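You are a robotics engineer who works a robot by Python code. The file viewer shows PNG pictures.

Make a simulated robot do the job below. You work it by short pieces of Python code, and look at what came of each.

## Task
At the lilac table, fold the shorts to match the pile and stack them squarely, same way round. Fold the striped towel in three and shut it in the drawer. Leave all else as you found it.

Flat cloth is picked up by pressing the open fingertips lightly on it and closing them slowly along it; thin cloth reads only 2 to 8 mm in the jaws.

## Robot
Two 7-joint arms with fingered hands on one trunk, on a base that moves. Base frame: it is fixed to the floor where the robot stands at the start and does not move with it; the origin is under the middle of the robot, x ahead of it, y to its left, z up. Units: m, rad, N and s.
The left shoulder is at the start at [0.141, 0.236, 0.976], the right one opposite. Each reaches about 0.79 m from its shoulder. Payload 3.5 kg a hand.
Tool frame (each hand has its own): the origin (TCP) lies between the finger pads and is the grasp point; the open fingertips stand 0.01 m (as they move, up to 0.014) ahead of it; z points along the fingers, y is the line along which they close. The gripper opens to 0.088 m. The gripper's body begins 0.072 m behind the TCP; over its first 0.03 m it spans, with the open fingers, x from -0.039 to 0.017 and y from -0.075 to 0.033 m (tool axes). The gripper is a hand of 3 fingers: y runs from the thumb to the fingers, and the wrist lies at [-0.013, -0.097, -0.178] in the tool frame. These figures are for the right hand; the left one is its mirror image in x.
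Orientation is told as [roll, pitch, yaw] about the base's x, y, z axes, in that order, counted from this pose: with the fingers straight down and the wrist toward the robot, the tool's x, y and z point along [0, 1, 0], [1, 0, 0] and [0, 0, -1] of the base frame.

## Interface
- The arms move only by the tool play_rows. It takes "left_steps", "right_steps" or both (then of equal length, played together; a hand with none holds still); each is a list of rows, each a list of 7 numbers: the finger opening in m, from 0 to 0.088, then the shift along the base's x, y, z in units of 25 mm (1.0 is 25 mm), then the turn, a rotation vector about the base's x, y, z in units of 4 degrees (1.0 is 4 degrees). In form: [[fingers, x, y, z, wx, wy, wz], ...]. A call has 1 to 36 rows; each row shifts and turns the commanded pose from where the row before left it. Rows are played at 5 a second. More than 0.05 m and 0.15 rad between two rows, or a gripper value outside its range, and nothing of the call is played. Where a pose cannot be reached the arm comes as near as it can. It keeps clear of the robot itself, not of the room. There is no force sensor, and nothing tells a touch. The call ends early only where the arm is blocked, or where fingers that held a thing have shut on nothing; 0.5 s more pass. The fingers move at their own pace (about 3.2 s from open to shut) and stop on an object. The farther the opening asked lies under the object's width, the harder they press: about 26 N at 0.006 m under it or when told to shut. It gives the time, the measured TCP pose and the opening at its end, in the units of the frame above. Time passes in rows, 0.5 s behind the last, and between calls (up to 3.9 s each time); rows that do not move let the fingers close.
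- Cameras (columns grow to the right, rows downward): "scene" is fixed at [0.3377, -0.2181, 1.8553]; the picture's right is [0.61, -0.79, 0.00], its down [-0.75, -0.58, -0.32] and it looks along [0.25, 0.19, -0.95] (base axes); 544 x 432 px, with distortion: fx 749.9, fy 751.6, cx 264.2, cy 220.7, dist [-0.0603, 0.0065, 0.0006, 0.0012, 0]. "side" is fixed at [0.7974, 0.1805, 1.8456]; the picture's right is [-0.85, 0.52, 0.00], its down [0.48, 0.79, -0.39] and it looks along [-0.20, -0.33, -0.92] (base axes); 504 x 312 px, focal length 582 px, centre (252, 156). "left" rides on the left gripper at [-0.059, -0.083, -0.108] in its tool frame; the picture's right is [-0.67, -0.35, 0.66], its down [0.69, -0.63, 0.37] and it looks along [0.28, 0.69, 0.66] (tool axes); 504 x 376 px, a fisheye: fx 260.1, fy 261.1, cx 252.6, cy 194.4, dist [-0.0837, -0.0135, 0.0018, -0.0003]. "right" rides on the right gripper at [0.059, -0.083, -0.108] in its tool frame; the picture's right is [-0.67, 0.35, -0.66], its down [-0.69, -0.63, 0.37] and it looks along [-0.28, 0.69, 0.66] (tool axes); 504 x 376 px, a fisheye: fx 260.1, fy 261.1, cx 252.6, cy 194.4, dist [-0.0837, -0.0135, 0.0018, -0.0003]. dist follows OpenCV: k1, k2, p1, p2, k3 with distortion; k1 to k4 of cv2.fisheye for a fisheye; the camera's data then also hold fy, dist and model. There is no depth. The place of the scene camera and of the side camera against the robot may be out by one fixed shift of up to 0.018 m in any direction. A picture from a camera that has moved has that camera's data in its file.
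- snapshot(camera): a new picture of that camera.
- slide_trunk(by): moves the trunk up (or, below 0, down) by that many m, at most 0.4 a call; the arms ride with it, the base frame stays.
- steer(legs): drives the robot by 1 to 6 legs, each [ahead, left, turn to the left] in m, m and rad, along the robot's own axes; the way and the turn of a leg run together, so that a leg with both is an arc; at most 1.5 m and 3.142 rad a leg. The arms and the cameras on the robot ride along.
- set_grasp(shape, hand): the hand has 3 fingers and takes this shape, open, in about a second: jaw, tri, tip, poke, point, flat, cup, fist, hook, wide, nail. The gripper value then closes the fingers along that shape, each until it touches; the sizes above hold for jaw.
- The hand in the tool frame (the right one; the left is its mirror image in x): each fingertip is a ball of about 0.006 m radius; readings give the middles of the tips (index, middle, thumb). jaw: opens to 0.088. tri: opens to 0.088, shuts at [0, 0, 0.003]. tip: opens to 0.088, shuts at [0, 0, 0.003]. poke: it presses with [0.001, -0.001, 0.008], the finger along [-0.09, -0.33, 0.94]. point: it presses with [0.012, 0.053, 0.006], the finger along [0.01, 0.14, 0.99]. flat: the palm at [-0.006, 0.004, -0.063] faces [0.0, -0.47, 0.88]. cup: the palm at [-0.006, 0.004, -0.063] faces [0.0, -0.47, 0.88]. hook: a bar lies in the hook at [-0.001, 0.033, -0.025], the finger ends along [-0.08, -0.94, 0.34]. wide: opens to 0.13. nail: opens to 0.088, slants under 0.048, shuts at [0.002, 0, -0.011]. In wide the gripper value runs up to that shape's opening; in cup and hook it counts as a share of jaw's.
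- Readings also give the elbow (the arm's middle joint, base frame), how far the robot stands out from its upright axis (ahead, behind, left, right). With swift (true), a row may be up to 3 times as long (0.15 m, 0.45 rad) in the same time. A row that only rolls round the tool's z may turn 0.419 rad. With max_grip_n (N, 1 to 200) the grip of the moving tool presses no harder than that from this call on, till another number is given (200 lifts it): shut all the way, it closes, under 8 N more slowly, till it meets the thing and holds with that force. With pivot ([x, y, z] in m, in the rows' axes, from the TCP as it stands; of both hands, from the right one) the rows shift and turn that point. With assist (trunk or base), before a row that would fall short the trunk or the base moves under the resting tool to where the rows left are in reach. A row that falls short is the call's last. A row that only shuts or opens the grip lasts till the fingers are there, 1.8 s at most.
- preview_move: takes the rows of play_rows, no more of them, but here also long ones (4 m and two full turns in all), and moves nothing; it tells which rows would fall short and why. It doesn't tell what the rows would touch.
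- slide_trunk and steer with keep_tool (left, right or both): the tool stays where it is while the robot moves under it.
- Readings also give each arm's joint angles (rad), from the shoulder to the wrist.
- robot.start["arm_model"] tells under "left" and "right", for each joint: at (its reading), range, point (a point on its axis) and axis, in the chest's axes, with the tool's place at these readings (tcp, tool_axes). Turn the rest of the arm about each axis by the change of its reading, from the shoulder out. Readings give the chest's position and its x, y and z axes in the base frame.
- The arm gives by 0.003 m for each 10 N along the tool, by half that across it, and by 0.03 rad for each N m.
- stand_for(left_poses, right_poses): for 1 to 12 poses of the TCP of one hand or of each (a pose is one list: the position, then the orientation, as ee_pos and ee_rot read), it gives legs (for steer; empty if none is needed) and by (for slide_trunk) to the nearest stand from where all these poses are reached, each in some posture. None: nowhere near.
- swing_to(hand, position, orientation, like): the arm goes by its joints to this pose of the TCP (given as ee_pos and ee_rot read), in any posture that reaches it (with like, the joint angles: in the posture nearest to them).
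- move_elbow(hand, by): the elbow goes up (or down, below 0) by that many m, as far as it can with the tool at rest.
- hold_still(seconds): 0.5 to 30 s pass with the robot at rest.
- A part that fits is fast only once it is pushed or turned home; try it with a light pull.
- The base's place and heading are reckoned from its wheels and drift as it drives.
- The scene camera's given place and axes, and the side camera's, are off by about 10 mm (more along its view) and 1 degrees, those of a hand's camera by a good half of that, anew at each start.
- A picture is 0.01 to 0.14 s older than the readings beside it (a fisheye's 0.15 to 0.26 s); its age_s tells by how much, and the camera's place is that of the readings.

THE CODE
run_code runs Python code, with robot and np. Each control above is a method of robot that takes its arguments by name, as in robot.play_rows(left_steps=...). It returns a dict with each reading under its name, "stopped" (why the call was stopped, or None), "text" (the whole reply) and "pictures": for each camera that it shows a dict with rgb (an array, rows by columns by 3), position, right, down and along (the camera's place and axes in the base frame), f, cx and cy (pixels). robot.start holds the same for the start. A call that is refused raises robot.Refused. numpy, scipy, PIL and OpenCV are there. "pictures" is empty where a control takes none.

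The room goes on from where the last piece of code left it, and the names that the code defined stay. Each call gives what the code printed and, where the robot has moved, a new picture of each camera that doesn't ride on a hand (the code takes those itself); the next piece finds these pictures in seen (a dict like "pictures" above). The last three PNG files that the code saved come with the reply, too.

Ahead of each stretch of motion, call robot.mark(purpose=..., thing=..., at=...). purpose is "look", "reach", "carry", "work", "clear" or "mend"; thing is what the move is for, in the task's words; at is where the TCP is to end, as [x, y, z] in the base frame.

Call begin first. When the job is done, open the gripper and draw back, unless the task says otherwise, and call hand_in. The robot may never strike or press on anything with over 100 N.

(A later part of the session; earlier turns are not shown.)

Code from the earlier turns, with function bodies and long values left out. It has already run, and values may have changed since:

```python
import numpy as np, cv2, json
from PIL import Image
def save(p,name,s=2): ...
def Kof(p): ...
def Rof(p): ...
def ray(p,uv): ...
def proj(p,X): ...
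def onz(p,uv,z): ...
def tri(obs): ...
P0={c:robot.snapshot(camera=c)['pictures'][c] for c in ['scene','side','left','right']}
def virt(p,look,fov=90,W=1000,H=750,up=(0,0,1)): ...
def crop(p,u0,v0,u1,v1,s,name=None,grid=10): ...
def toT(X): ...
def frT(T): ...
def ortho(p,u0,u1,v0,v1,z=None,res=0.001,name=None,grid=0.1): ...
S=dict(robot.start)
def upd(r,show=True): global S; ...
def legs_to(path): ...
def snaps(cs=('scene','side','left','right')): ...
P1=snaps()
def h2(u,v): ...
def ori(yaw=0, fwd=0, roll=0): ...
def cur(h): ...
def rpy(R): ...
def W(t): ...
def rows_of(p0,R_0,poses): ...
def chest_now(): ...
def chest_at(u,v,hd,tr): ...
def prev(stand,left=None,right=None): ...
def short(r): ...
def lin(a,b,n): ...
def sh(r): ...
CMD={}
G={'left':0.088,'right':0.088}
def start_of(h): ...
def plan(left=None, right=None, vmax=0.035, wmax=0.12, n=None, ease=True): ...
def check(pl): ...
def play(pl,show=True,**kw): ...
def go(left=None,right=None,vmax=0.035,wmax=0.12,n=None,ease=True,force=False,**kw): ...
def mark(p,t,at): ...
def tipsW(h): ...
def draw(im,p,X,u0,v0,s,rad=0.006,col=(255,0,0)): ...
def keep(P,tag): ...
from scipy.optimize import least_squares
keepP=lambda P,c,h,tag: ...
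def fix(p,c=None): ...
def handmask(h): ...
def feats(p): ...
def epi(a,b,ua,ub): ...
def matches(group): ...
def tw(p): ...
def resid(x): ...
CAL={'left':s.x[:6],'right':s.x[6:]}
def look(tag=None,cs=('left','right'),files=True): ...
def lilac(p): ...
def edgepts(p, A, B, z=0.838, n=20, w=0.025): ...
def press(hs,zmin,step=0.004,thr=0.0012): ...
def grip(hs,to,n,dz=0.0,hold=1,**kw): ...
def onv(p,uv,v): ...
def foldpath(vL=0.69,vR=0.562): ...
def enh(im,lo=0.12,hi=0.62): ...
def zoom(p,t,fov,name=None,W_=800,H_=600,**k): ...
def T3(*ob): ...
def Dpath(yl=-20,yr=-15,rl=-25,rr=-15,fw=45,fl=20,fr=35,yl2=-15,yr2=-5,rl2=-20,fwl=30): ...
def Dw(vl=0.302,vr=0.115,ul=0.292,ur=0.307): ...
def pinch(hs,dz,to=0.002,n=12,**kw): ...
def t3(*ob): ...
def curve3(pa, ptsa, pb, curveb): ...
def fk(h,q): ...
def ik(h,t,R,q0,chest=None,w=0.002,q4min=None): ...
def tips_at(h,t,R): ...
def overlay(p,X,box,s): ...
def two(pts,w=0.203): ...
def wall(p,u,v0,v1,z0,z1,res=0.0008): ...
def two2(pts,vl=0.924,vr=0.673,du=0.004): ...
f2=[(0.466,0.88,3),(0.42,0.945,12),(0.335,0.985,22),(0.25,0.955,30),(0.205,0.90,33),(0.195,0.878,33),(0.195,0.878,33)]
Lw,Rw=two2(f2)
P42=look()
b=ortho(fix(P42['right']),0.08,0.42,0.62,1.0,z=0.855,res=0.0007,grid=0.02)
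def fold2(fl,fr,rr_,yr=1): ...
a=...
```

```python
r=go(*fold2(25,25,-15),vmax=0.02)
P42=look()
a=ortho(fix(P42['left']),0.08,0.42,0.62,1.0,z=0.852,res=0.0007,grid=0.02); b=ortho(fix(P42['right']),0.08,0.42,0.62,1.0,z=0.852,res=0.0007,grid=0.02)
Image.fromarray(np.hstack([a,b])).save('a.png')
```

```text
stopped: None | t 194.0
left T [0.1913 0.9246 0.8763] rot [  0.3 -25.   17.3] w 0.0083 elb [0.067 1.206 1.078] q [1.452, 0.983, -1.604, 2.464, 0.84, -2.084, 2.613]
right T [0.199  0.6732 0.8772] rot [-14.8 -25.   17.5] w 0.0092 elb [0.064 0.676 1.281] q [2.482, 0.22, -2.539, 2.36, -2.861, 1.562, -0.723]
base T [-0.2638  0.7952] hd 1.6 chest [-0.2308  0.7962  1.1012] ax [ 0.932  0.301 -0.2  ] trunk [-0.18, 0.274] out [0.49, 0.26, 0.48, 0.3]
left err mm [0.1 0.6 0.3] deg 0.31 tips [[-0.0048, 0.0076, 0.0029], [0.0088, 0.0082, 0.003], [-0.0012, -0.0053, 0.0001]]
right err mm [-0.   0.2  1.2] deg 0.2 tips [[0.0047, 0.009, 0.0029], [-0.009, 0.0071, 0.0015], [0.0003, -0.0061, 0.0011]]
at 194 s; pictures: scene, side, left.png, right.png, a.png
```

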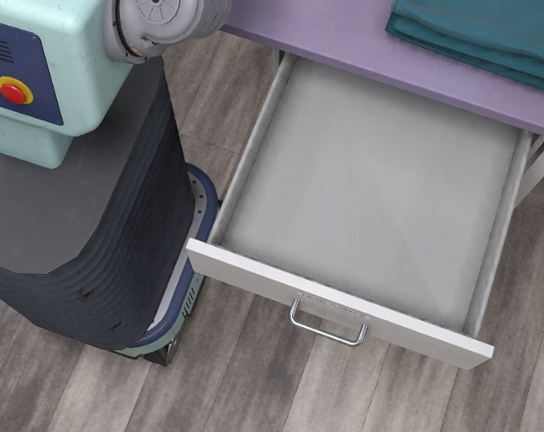

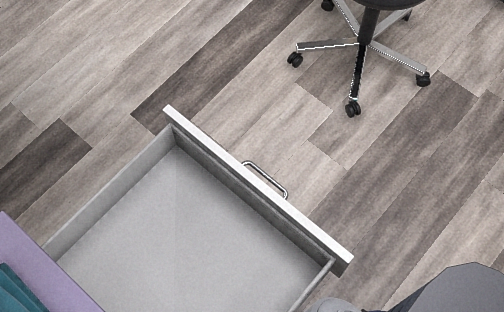

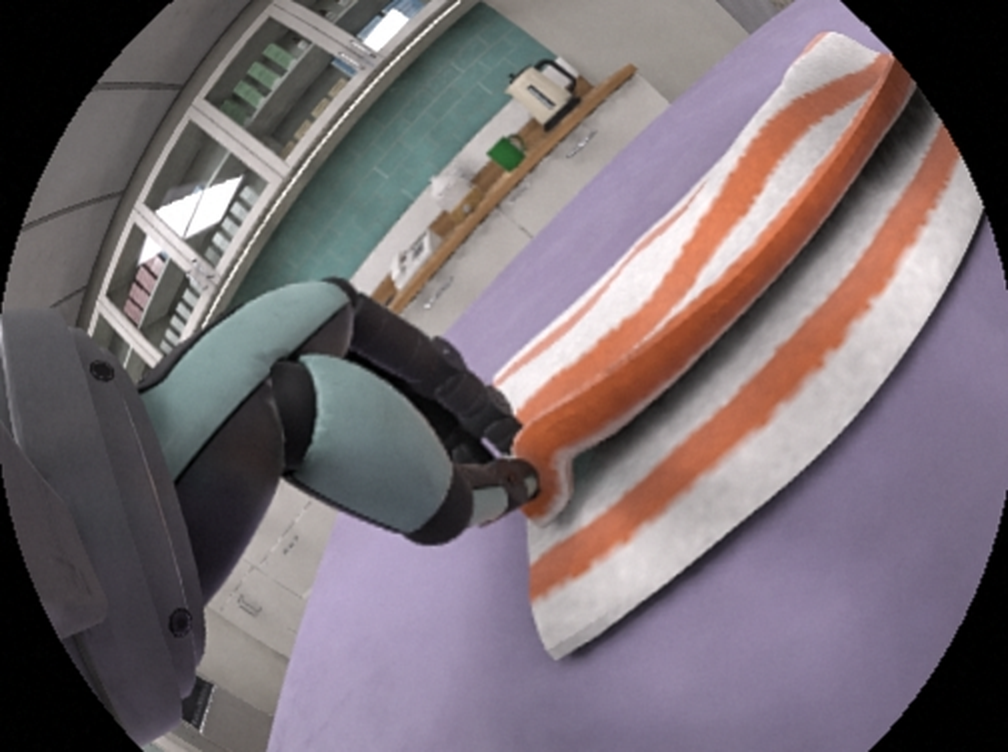

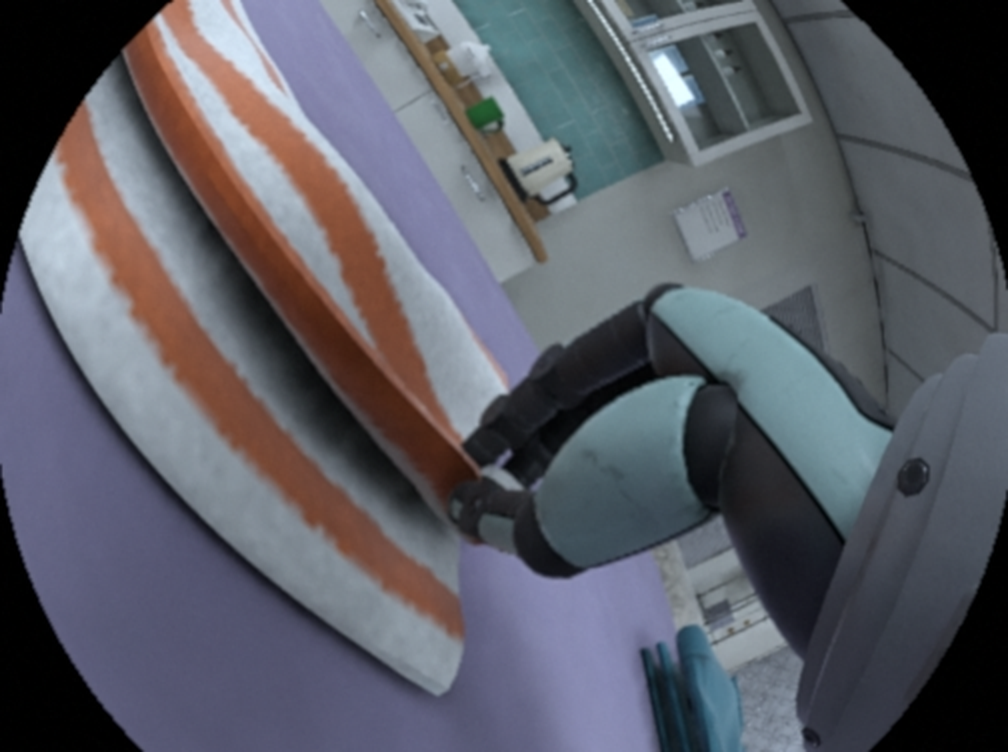

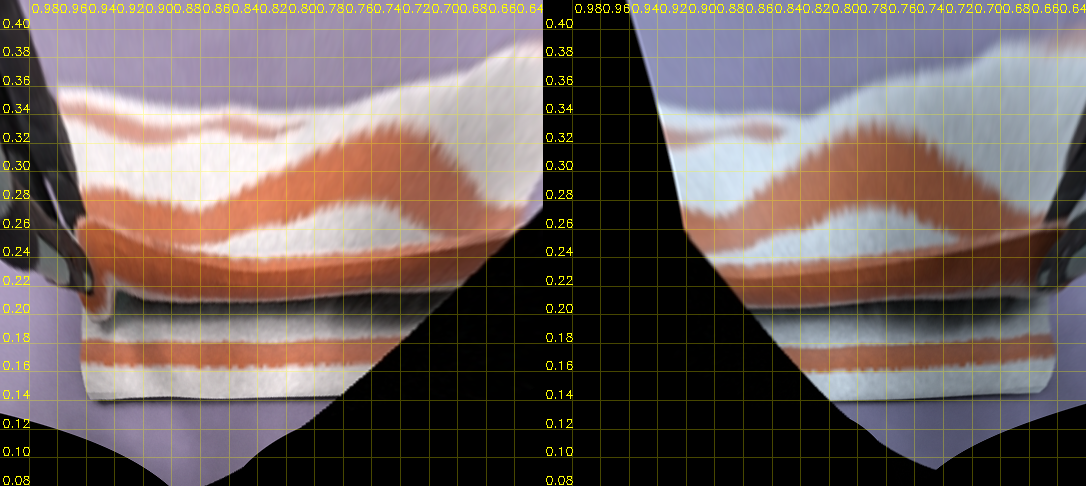

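```python
l,rr=P42['left'],P42['right']
print('now',{h:(toT(S[h+'_ee_pos'])[0],S[h+'_grip_width'],S[h+'_joint angles']) for h in('left','right')})
print('fold1 left/right ends',toT(onz(fix(l),[h2(556,659)],0.848)),toT(onz(fix(rr),[h2(441,695)],0.848)))
curve3(l,[h2(*p) for p in [(660,285),(700,222),(745,150),(790,103),(840,78)]],rr,[h2(*p) for p in [(186,0),(200,38),(250,85),(300,130),(345,185),(380,250),(405,320),(440,410)]])
Image.fromarray(np.hstack([zoom(l,(0.22,0.8,0.865),70,W_=650,H_=450,lo=0.05,hi=0.95),zoom(rr,(0.22,0.78,0.865),75,W_=650,H_=450,lo=0.05,hi=0.85)])).save('a.png')
for fr,ro in((25,-15),(25,-20),(20,-18),(15,-15)):
    print(fr,ro,{k:v[:90] for k,v in check(plan(left=[((0.172,0.924,0.872),None,None)],right=[((0.177,0.673,0.872),ori(1,fr,ro),None)],vmax=0.008)).items()})
```

```text
now {'left': (array([0.1913, 0.9246, 0.8763]), 0.0083, [1.452, 0.983, -1.604, 2.464, 0.84, -2.084, 2.613]), 'right': (array([0.199 , 0.6732, 0.8772]), 0.0092, [2.482, 0.22, -2.539, 2.36, -2.861, 1.562, -0.723])}
fold1 left/right ends [[0.1444 0.94   0.848 ]] [[0.1497 0.6458 0.848 ]]
(329.75, 142.25) [107.5  26. ] [0.2657 0.8525 0.8558] [0.0, 0.0]
(349.75, 110.75) [211.9 184.6] [-0.6011  1.0094  1.1881] [0.0, 0.0]
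(372.25, 74.75) [191.3 129.1] [0.4235 0.7147 0.8187] [0.0, 0.0]
(394.75, 51.25) [172.4  92.5] [0.2309 0.7627 0.8831] [0.0004, 0.0004]
(419.75, 38.75) [201.5 157.6] [0.2439 0.7157 0.8712] [0.0, 0.0]
25 -15 {'right hand would fall short': "row 2, 3, 4 (row 2: the arm would meet the robot's body; short by 0.005 m and 0.0 rad; ano"}
25 -20 {}
20 -18 {}
15 -15 {}
at 194 s; pictures: scene, side, a.png
```

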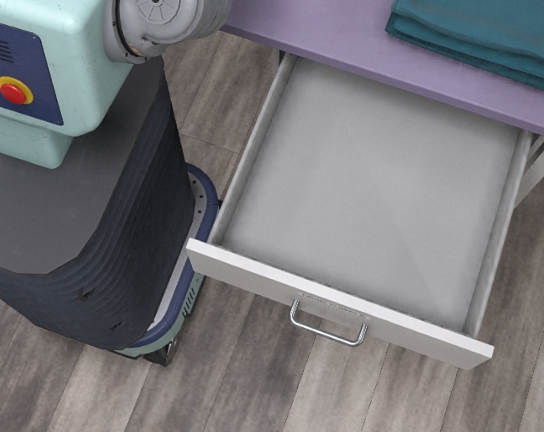

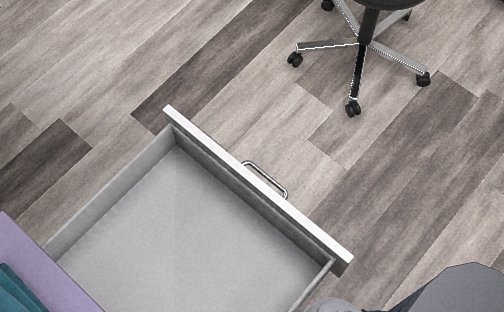

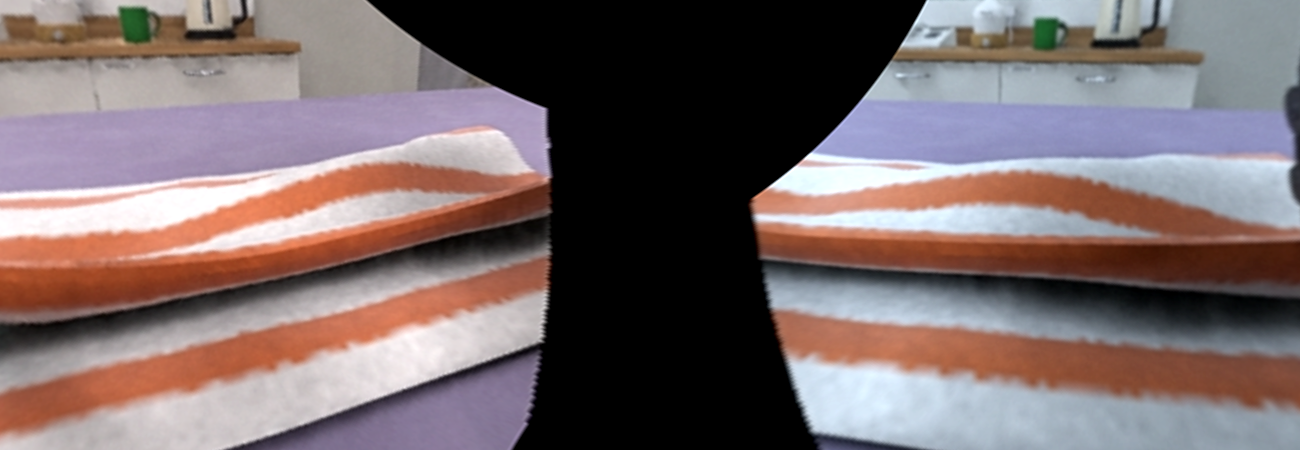

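```python
mark('work','striped towel',(0.172,0.924,0.87))
r=go(left=[((0.172,0.924,0.87),ori(1,22),None)],right=[((0.177,0.673,0.87),ori(1,20,-18),None)],vmax=0.008,show=False)
mark('clear','striped towel',(0.17,0.924,0.93))
r=grip(['left','right'],0.03,4,hold=1,show=False)
P43=look()
Lw=[((0.15,0.924,0.875),ori(1,14),None),((0.15,0.924,0.905),ori(1,6),0.04),((0.18,0.92,0.96),ori(1,0),0.05),(None,None,None)]
Rw=[((0.155,0.673,0.875),ori(1,10,-18),None),((0.155,0.673,0.905),ori(1,3,-12),0.04),((0.18,0.68,0.96),ori(1,0,0),0.05),(None,None,None)]
print(check(plan(Lw,Rw,vmax=0.02)))
```

```text
{'left hand would fall short': "row 5, 6, 7, 8 (row 5: the arm would meet the robot's body; short by 0.007 m and 0.017 rad; another posture of the arm reaches the last pose; with assist the robot looks for a place from which the rows are in reach)"}
at 197 s; pictures: scene, side, left.png, right.png
```

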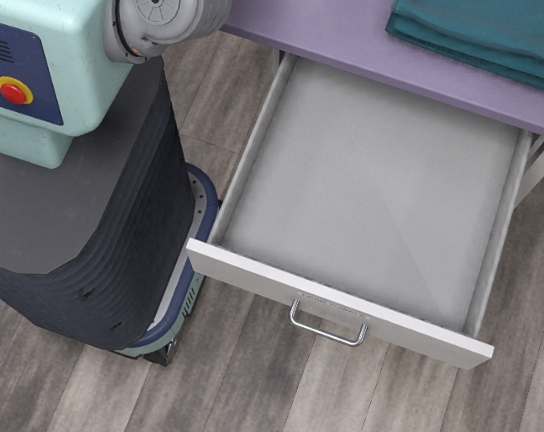

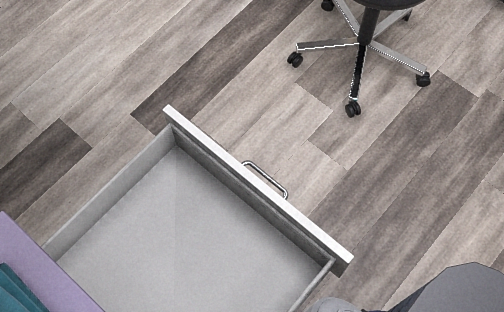

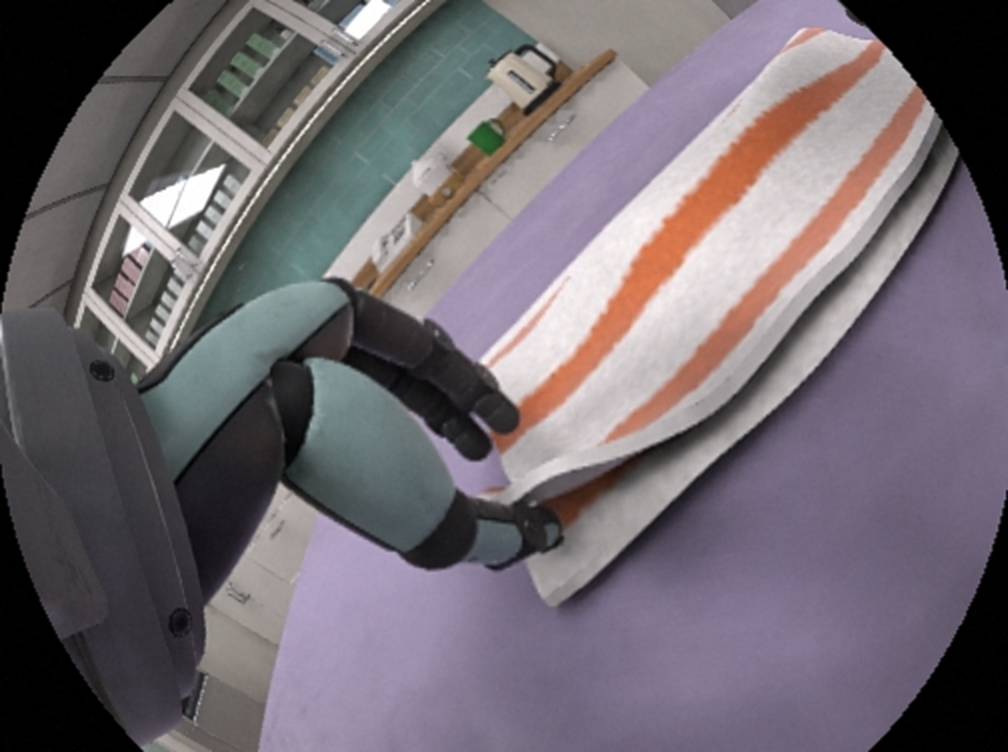

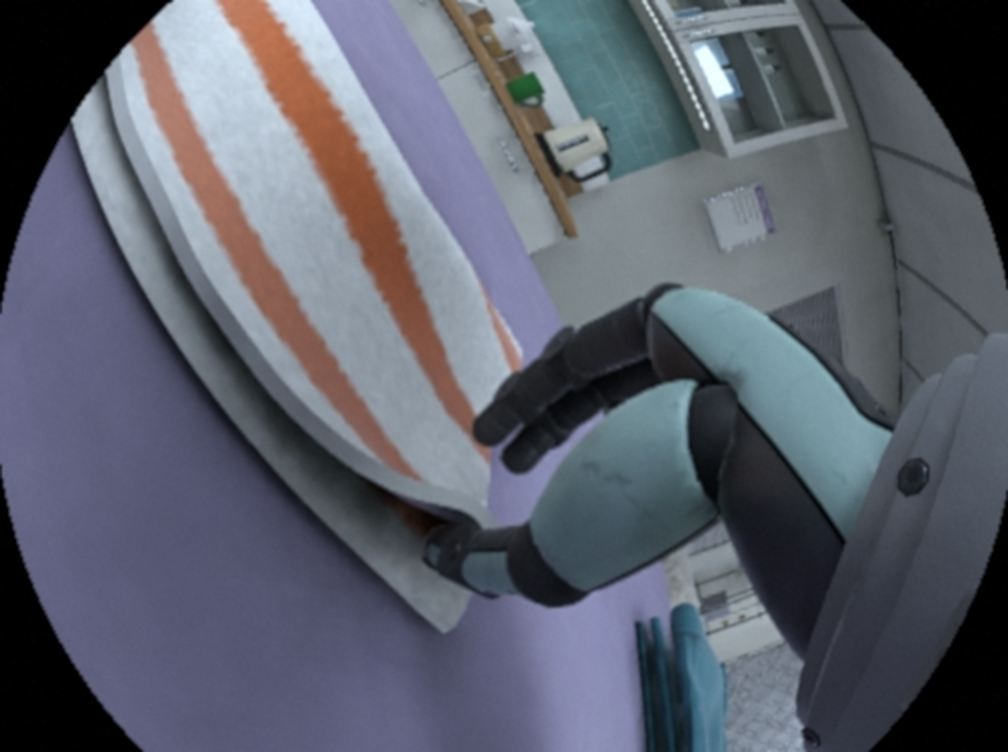

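```python
print(S['text'][:2500])
P44=look()
print({h:(np.round(toT(S[h+'_ee_pos']),4), S[h+'_grip_width']) for h in ('left','right')})
for h in ('left','right'): print(h,np.round([toT(x) for x in tipsW(h)],4))
print(CMD,G)
```

```text
clock: 0.0
left_ee_pos: [0.5338, 0.1712, 0.8422]
left_ee_rot: [0.0, 0.002, 0.002]
left_grip_width: 0.0878
left_shape: jaw
left_fingertips: [[-0.0055, 0.0492, 0.0024], [0.0088, 0.0503, 0.0022], [0.0007, -0.0499, 0.001]]
left_joint angles: [1.389, 1.173, -0.712, 2.271, 1.688, -2.056, 1.957]
left_elbow: [0.353, 0.449, 0.947]
right_ee_pos: [0.4556, -0.2632, 0.9463]
right_ee_rot: [0.0, 0.0, -0.002]
right_grip_width: 0.0874
right_shape: jaw
right_fingertips: [[0.0048, 0.0491, 0.0026], [-0.0085, 0.0503, 0.0031], [0.0, -0.0502, 0.0013]]
right_joint angles: [1.271, 1.782, -0.293, 2.403, -2.128, 1.78, -2.585]
right_elbow: [0.216, -0.517, 1.056]
trunk travel left (down, up): [-0.078, 0.377]
robot x, y, heading: [0.0, 0.0007, -0.004]
stands out: [0.6, 0.24, 0.52, 0.58]
chest position: [0.0839, -0.0004, 0.982]
chest axes: [[0.9303, 0.0001, -0.3669], [0.0, 1.0, 0.0004], [0.3669, -0.0003, 0.9303]]
{'left': (array([[0.172 , 0.9246, 0.8697]]), 0.0284), 'right': (array([[0.1775, 0.6728, 0.871 ]]), 0.0297)}
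left [[[0.1925 0.9192 0.8744]]

 [[0.1929 0.9339 0.8758]]

 [[0.153  0.9246 0.8585]]]
right [[[0.1987 0.6769 0.8738]]

 [[0.1973 0.6639 0.8774]]

 [[0.158  0.672  0.8615]]]
{'left': (array([0.9179, 0.6086, 0.87  ]), Rotation.from_matrix(array([[-0.3024,  0.8838,  0.3571],
                            [ 0.9532,  0.2804,  0.1133],
                            [-0.    ,  0.3746, -0.9272]]))), 'right': (array([0.9944, 0.3695, 0.87  ]), Rotation.from_matrix(array([[-0.1868,  0.8957,  0.4035],
                            [ 0.9385,  0.2841, -0.1962],
                            [-0.2904,  0.342 , -0.8937]])))} {'left': np.float64(0.03), 'right': np.float64(0.03)}
at 197 s; pictures: left.png, right.png
```

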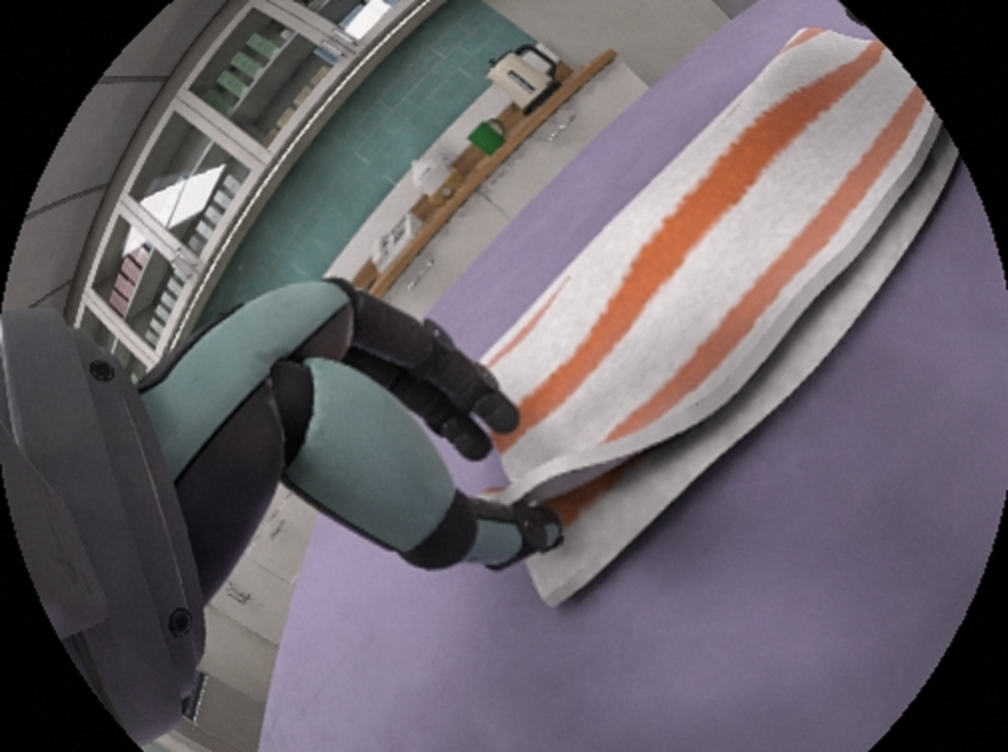

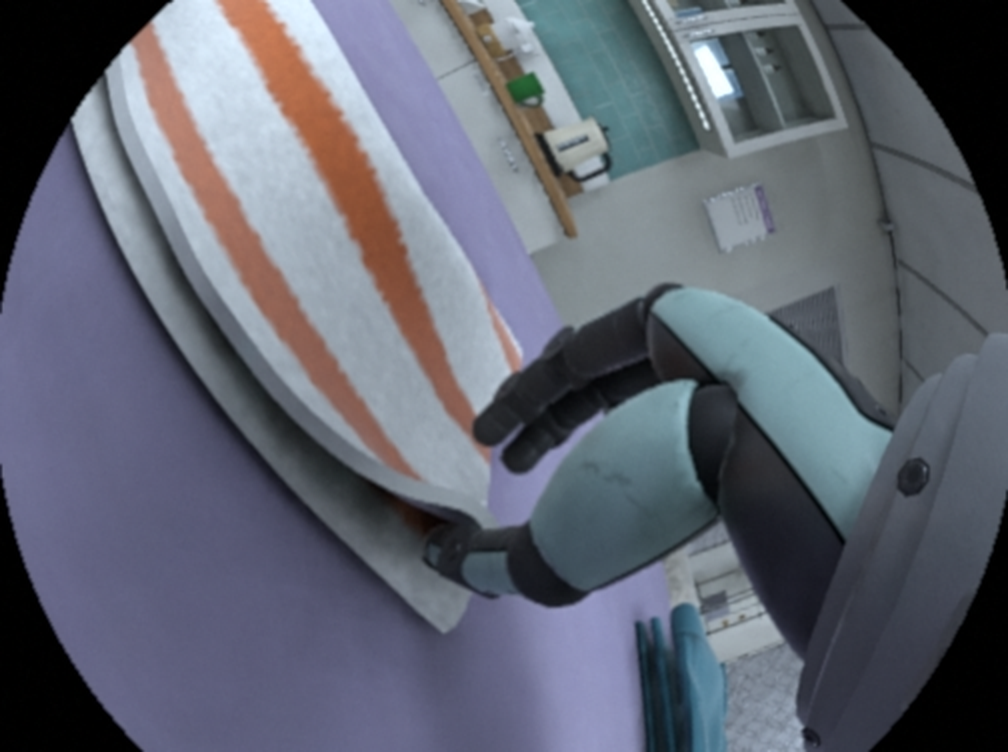

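```python
print(type(P44), P0.keys(), P1.keys())
N=snaps(('scene','side'))
save(N['scene'],'a.png'); save(N['side'],'b.png')
print([ (k,np.round(toT(P0[k]['position']),3)) for k in P0])
ims=[cv2.resize(P0[k]['rgb'],None,fx=1.3,fy=1.3) for k in P0 if k.startswith('left') or k.startswith('right')]
Image.fromarray(np.vstack([np.hstack(ims[:2]),np.hstack(ims[2:4])])).save('c.png')
```

```text
<class 'dict'> dict_keys(['scene', 'side', 'left', 'right', 'left1', 'right1', 'scene1']) dict_keys(['scene', 'side', 'left', 'right'])
[('scene', array([[-0.62 ,  0.297,  1.855]])), ('side', array([[-0.066,  0.548,  1.846]])), ('left', array([[-0.418,  0.582,  0.951]])), ('right', array([[-0.582,  0.3  ,  1.054]])), ('left1', array([[-0.417,  0.582,  1.169]])), ('right1', array([[-0.582,  0.299,  1.272]])), ('scene1', array([[-0.62 ,  0.297,  1.855]]))]
at 197 s; pictures: a.png, b.png, c.png
```

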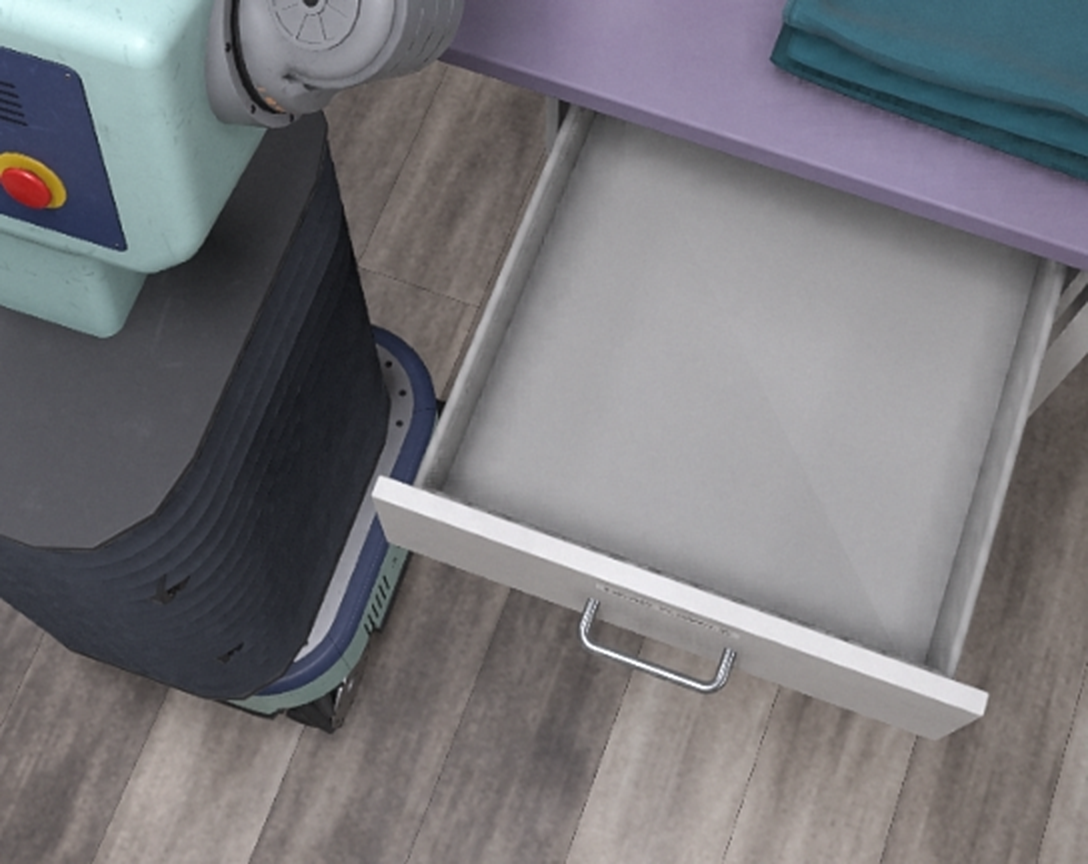

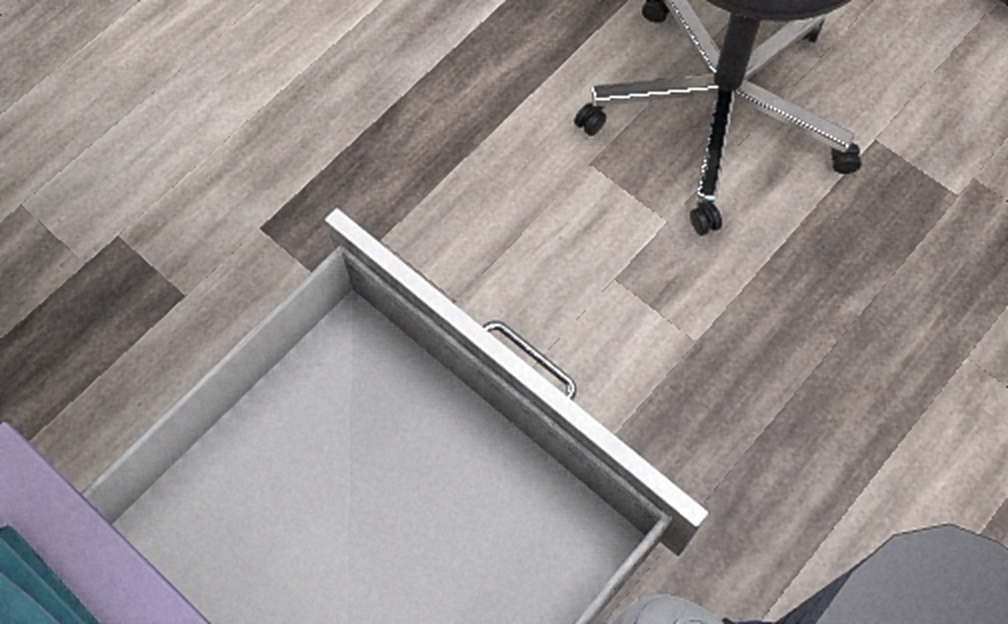

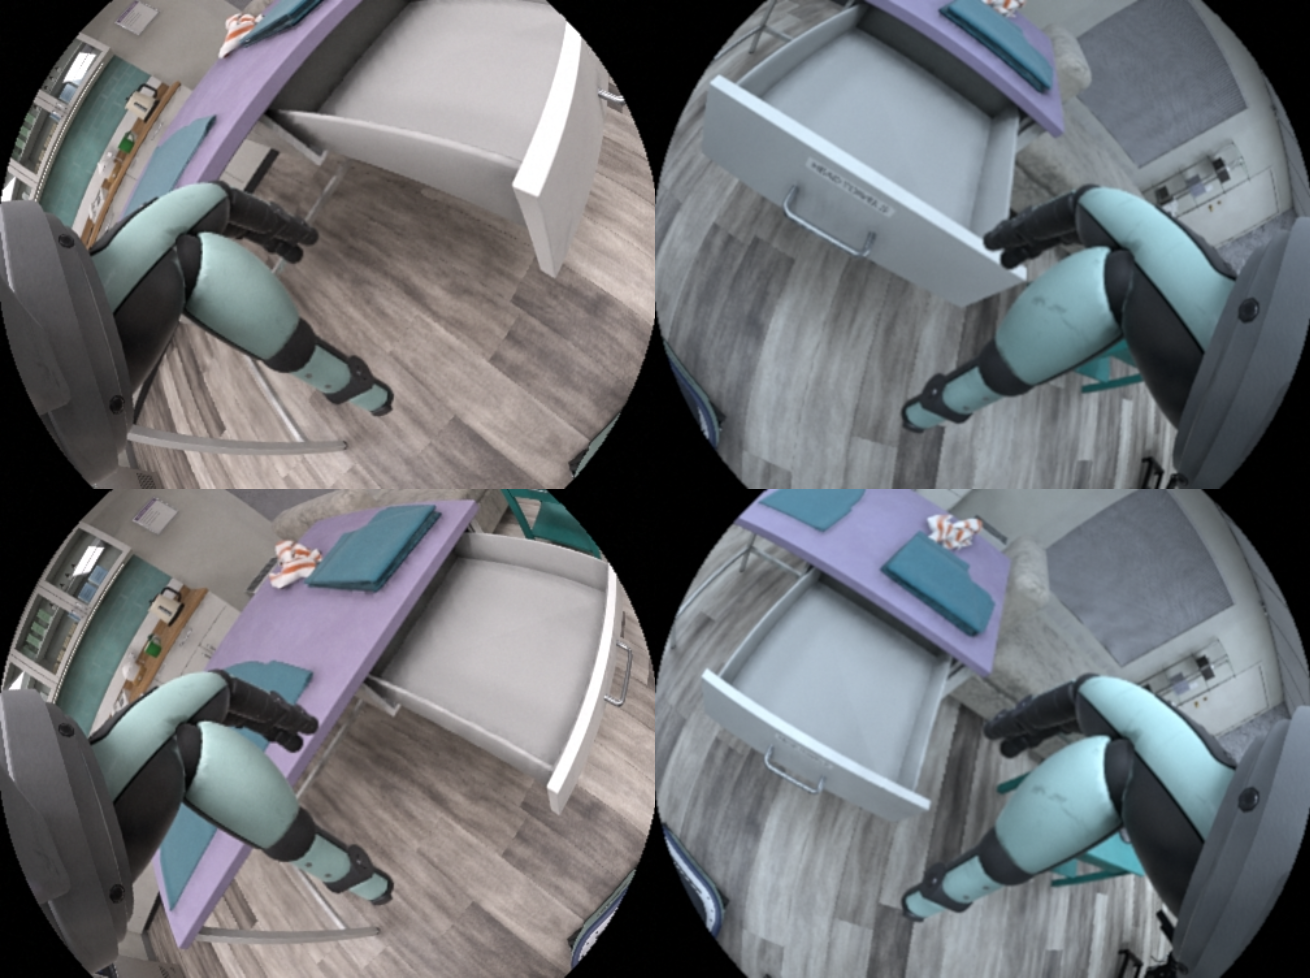

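```python
print(CAL.keys() if isinstance(CAL,dict) else CAL)
sd=N['side']; sc=N['scene']
for nm,uv,z in [('c1',(590,120),0.03),('c2',(706,218),0.03),('c3',(846,158),0.03),('c4',(655,10),0.03),('hub',(730,85),0.1),('seat',(770,20),0.45)]:
    print(nm,np.round(toT(onz(sd,h2(*uv),z)),3))
try:
    sdf=fix(sd,'side'); scf=fix(sc,'scene')
    print(np.round(sdf['position']-np.array(sd['position']),4), np.round(scf['position']-np.array(sc['position']),4))
except Exception as e: print('err',e)
def up(p,box,s,name):
    crop(p,*box,s,name=name)
crop(P0['left'],180,0,504,240,4,name='a.png',grid=20)
crop(P0['right'],20,0,340,250,4,name='b.png',grid=20)
crop(P0['left1'],250,0,504,260,4,name='c.png',grid=20)
```

```text
dict_keys(['left', 'right'])
c1 [[-1.025 -0.105  0.03 ]]
c2 [[-1.008  0.176  0.03 ]]
c3 [[-1.272  0.288  0.03 ]]
c4 [[-1.295 -0.172  0.03 ]]
hub [[-1.21   0.058  0.1  ]]
seat [[-1.109  0.131  0.45 ]]
[0. 0. 0.] [0. 0. 0.]
at 197 s; pictures: a.png, b.png, c.png
```

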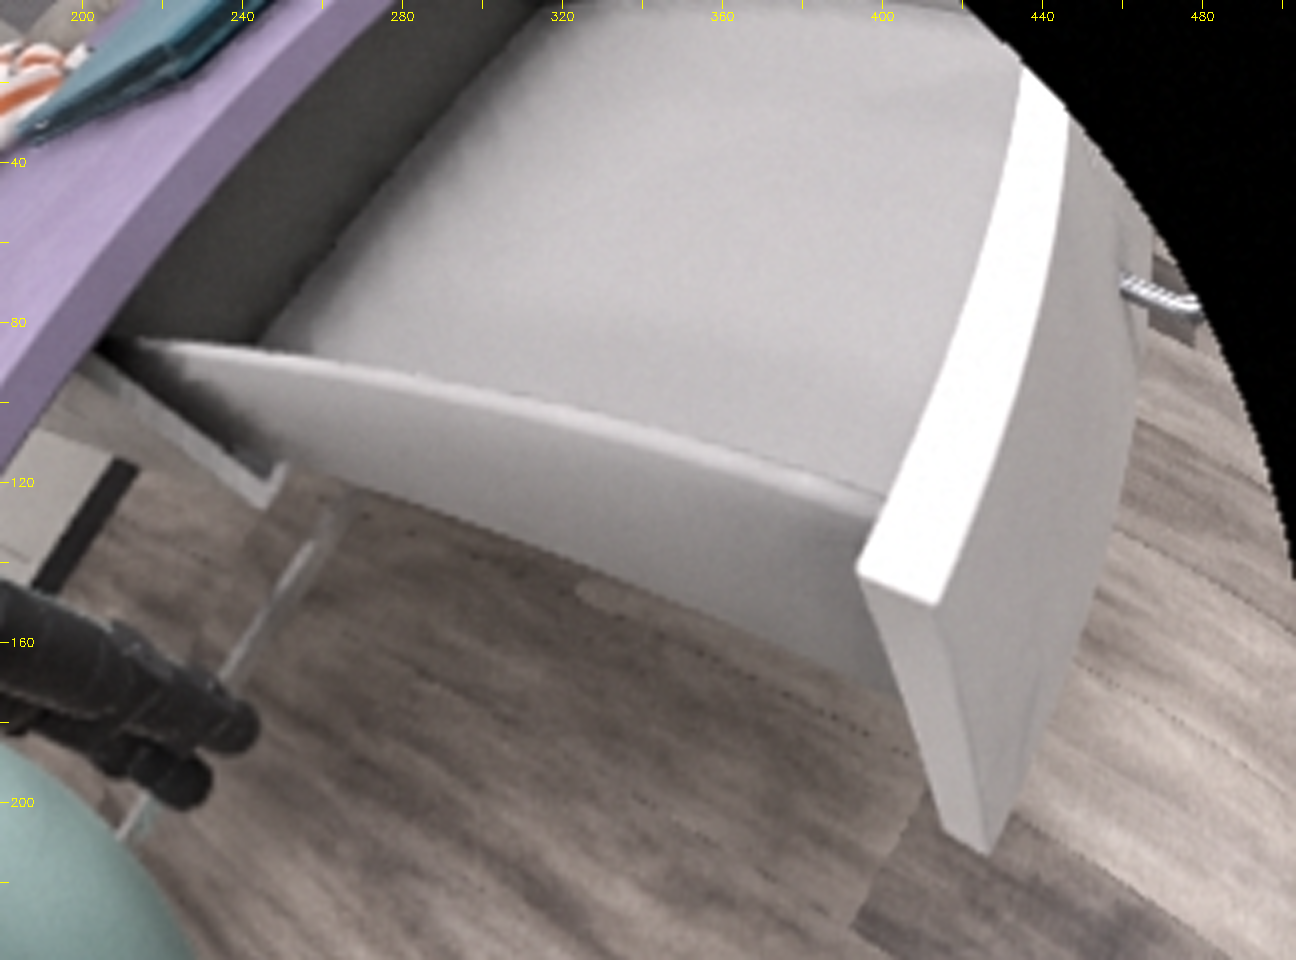

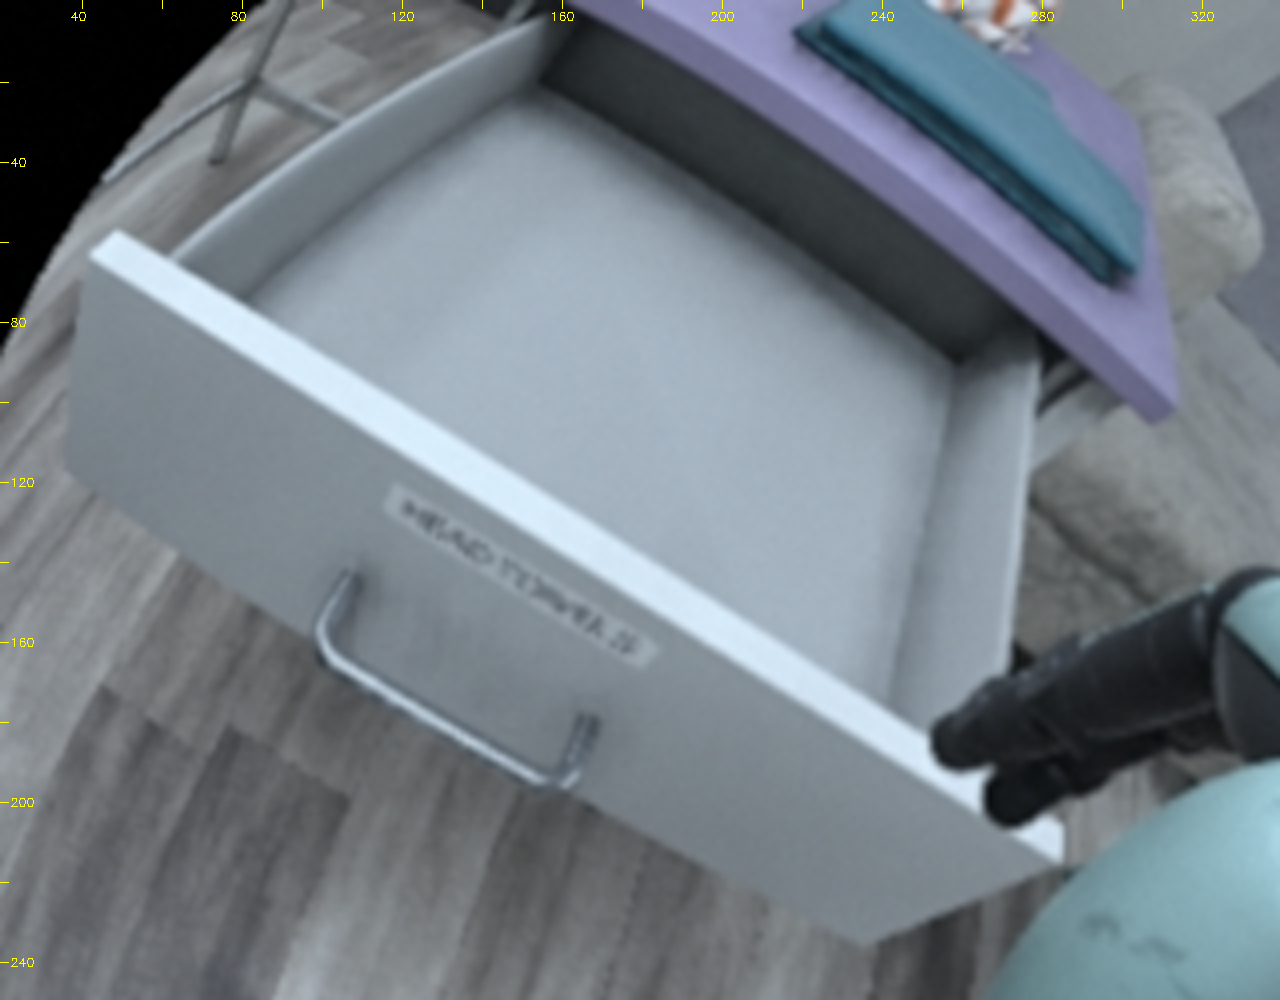

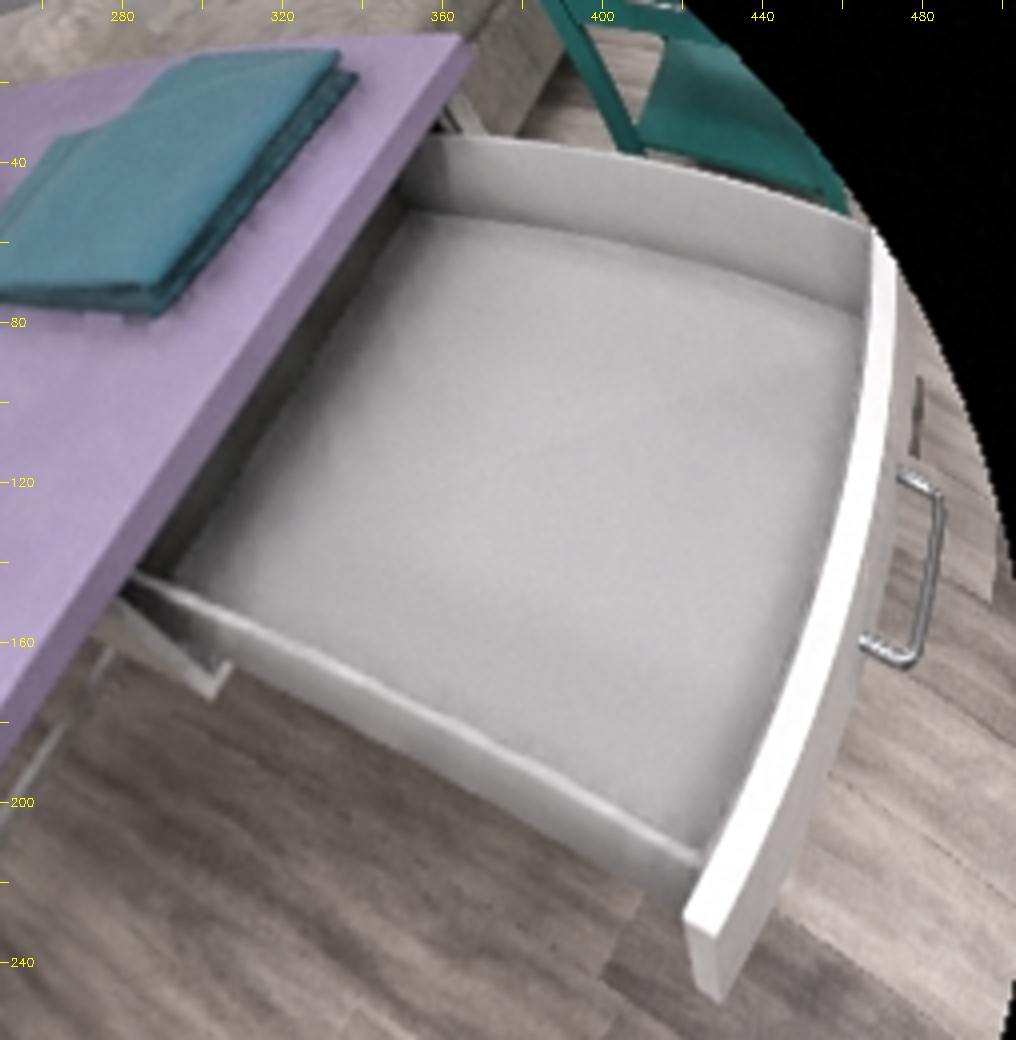

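```python
l0=fix(P0['left'],'left'); r0=fix(P0['right'],'right'); l1=fix(P0['left1'],'left'); r1=fix(P0['right1'],'right')
def TT(*ob):
    o=tri(list(ob))
    X=o[0] if isinstance(o,tuple) else o
    return np.round(toT(X).ravel(),4), [np.round(np.ravel(proj(p,np.array(X).reshape(1,3)))-np.array(uv),1) for p,uv in ob]
print('floor back right',TT((r0,(259,90)),(l1,(351,52))))
print('panel top-left outer',TT((l0,(414,150.5)),(r0,(42.5,63)),(l1,(428.5,233.5)),(sc,h2(373,496)),(sd,h2(708,515))))
print('panel top-left outer (hand)',TT((l0,(414,150.5)),(r0,(42.5,63)),(l1,(428.5,233.5))))
print('panel top-left inner (hand)',TT((l0,(394,142)),(r0,(48.5,57)),(l1,(420.5,228))))
print('panel bot-left outer (hand)',TT((l0,(427,213)),(r0,(36,116)),(l1,(429.5,250))))
print('panel top-right outer',TT((r0,(285,215)),(sc,h2(985,713)),(sd,h2(334,209))))
print('handle L root',TT((l0,(460.5,71)),(r0,(107.5,143.5)),(l1,(465,160))))
print('handle R root',TT((r0,(166.5,179)),(l1,(474.5,118.5)),(sc,h2(730,652))))
print('handle L corner',TT((r0,(101,161)),(l1,(477,164.5)),(sc,h2(586,643))))
print('carcass left bottom outer',TT((l0,(246,127)),(l1,(303,174.5))))
def linefit(obs):
    # line along u: unknown v,z
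    def f(x):
        e=[]
        for p,uv in obs:
            o=toT(np.array(p['position'])).ravel(); q=toT(np.array(p['position'])+np.ravel(ray(p,uv))).ravel()-o
            n=np.array([-q[2],q[1]]); n/=np.linalg.norm(n)
            e.append(n@(x-o[1:]))
        return e
    s=least_squares(f,[0.1,0.7]); return np.round(s.x,4),np.round(s.fun,4)
print('floor right edge',linefit([(l1,(380,55.5)),(l1,(440,70)),(r0,(243,170)),(r0,(251,130)),(sd,h2(230,412)),(sc,h2(975,470))]))
print('floor left edge',linefit([(r0,(82,75)),(r0,(120,43)),(sc,h2(447,475)),(sc,h2(540,262))]))
print('left wall top',linefit([(l0,(300,97)),(l0,(380,119)),(l1,(360,180)),(r0,(105,31)),(sc,h2(500,285))]))
```

```text
Traceback (most recent call last):
  File "code94", line 1, in <module>
    l0=fix(P0['left'],'left'); r0=fix(P0['right'],'right'); l1=fix(P0['left1'],'left'); r1=fix(P0['right1'],'right')
  File "code16", line 10, in fix
    c=CAL[p['hand']] if c is None else c[p['hand']]
                                       ~^^^^^^^^^^^
TypeError: string indices must be integers, not 'str'
at 197 s; pictures: none, as the robot has not moved
```

```python
def fx(p,h):
    q=dict(p); q['hand']=h
    return fix(q)
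print(P0['left'].keys(), P44['left'].keys())
def fx(p,h):
    q=dict(p)
    if 'hand' not in q: q['hand']=h
    try: return fix(q)
    except Exception as e:
        print('nofix',e); return p
l0=fx(P0['left'],'left'); r0=fx(P0['right'],'right'); l1=fx(P0['left1'],'left'); r1=fx(P0['right1'],'right')
def TT(*ob):
    o=tri(list(ob))
    X=o[0] if isinstance(o,tuple) else o
    return np.round(toT(X).ravel(),4), [np.round(np.ravel(proj(p,np.array(X).reshape(1,3)))-np.array(uv),1).tolist() for p,uv in ob]
print('floor back right',TT((r0,(259,90)),(l1,(351,52))))
print('panel top-left outer',TT((l0,(414,150.5)),(r0,(42.5,63)),(l1,(428.5,233.5)),(sc,h2(373,496)),(sd,h2(708,515))))
print('panel top-left outer (hand)',TT((l0,(414,150.5)),(r0,(42.5,63)),(l1,(428.5,233.5))))
print('panel top-left inner (hand)',TT((l0,(394,142)),(r0,(48.5,57)),(l1,(420.5,228))))
print('panel bot-left outer (hand)',TT((l0,(427,213)),(r0,(36,116)),(l1,(429.5,250))))
print('panel top-right outer',TT((r0,(285,215)),(sc,h2(985,713)),(sd,h2(334,209))))
print('handle L root',TT((l0,(460.5,71)),(r0,(107.5,143.5)),(l1,(465,160))))
print('handle R root',TT((r0,(166.5,179)),(l1,(474.5,118.5)),(sc,h2(730,652))))
print('handle L corner',TT((r0,(101,161)),(l1,(477,164.5)),(sc,h2(586,643))))
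print('carcass left bottom outer',TT((l0,(246,127)),(l1,(303,174.5))))
def linefit(obs):
    def f(x):
        e=[]
        for p,uv in obs:
            o=toT(np.array(p['position'])).ravel(); q=toT(np.array(p['position'])+np.ravel(ray(p,uv))).ravel()-o
            n=np.array([-q[2],q[1]]); n/=np.linalg.norm(n)
            e.append(n@(x-o[1:]))
        return e
    s=least_squares(f,[0.1,0.7]); return np.round(s.x,4),np.round(s.fun,4)
print('floor right edge',linefit([(l1,(380,55.5)),(l1,(440,70)),(r0,(243,170)),(r0,(251,130)),(sd,h2(230,412)),(sc,h2(975,470))]))
print('floor left edge',linefit([(r0,(82,75)),(r0,(120,43)),(sc,h2(447,475)),(sc,h2(540,262))]))
print('left wall top',linefit([(l0,(300,97)),(l0,(380,119)),(l1,(360,180)),(r0,(105,31)),(sc,h2(500,285))]))
```

```text
dict_keys(['position', 'right', 'down', 'along', 'f', 'cx', 'cy', 'fy', 'dist', 'model', 'age_s', 'rgb', 'hand', 'tag', 'kp', 'des']) dict_keys(['position', 'right', 'down', 'along', 'f', 'cx', 'cy', 'fy', 'dist', 'model', 'age_s', 'rgb', 'hand', 'pose', 'tips', 'tag'])
floor back right (array([0.0898, 0.0836, 0.7051]), [[-0.3, 0.1], [-0.1, -0.3]])
panel top-left outer (array([-0.3669,  0.5156,  0.8083]), [[1.0, 2.9], [-2.0, -0.1], [0.7, 2.8], [1.4, -3.8], [-3.6, -2.3]])
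panel top-left outer (hand) (array([-0.3637,  0.5126,  0.8065]), [[-0.7, -0.9], [-0.1, 0.2], [0.1, 0.3]])
panel top-left inner (hand) (array([-0.3479,  0.5131,  0.8074]), [[0.0, -0.7], [0.4, -0.1], [0.0, 0.8]])
panel bot-left outer (hand) (array([-0.3635,  0.5125,  0.6782]), [[-0.5, -0.5], [0.0, 0.1], [0.2, 0.3]])
panel top-right outer (array([-0.3636,  0.0525,  0.8096]), [[-1.3, -1.3], [2.3, 0.6], [0.9, -0.4]])
handle L root (array([-0.3646,  0.3372,  0.7341]), [[-0.1, 0.1], [0.0, -0.1], [0.1, -0.1]])
handle R root (array([-0.3682,  0.2302,  0.7383]), [[-1.6, -0.1], [0.9, 0.2], [1.8, -1.7]])
handle L corner (array([-0.3987,  0.3333,  0.7358]), [[-1.7, 0.4], [1.2, 0.7], [2.4, -2.6]])
carcass left bottom outer (array([0.0114, 0.5166, 0.6809]), [[0.1, -0.1], [-0.1, 0.1]])
floor right edge (array([0.0918, 0.7168]), array([-0.0029, -0.0027,  0.0058,  0.0045, -0.0023, -0.0029]))
floor left edge (array([0.4899, 0.6874]), array([ 0.0003, -0.0003, -0.0011,  0.0011]))
left wall top (array([0.4906, 0.791 ]), array([ 0.0009,  0.0004,  0.0002,  0.0022, -0.0031]))
at 197 s; pictures: none, as the robot has not moved
```

```python
pl_=P44['left']; pr_=P44['right']
try: pl_=fix(pl_); pr_=fix(pr_)
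except Exception as e: print(e)
for nm,p,pts,z in [('L fold bottom',pl_,[(555,606),(620,550),(700,478),(780,400),(880,275),(940,180)],0.8435),
                   ('L fold top corner',pl_,[(546,592),(530,560)],0.853),
                   ('L flap edge',pl_,[(600,462),(660,425),(740,362),(830,265),(920,140)],0.860),
                   ('R fold bottom',pr_,[(444,633),(380,580),(300,503),(220,400),(130,260),(80,140)],0.8435),
                   ('R fold top corner',pr_,[(452,622),(470,595)],0.853),
                   ('R flap edge',pr_,[(420,490),(340,450),(260,370),(170,230),(115,100)],0.860)]:
    print(nm,[np.round(toT(onz(p,h2(*q),z)).ravel()[:2],3).tolist() for q in pts])
zoom(pl_,(0.165,0.91,0.856),45,name='a.png'); zoom(pr_,(0.165,0.685,0.856),45,name='b.png')
```

```text
L fold bottom [[0.142, 0.937], [0.145, 0.912], [0.147, 0.883], [0.148, 0.853], [0.151, 0.803], [0.152, 0.752]]
L fold top corner [[0.139, 0.932], [0.155, 0.936]]
L flap edge [[0.161, 0.901], [0.155, 0.881], [0.151, 0.855], [0.151, 0.818], [0.152, 0.754]]
R fold bottom [[0.15, 0.641], [0.148, 0.675], [0.146, 0.708], [0.147, 0.739], [0.146, 0.777], [0.146, 0.815]]
R fold top corner [[0.147, 0.652], [0.162, 0.644]]
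R flap edge [[0.167, 0.686], [0.151, 0.714], [0.146, 0.74], [0.144, 0.775], [0.145, 0.811]]
at 197 s; pictures: a.png, b.png
```

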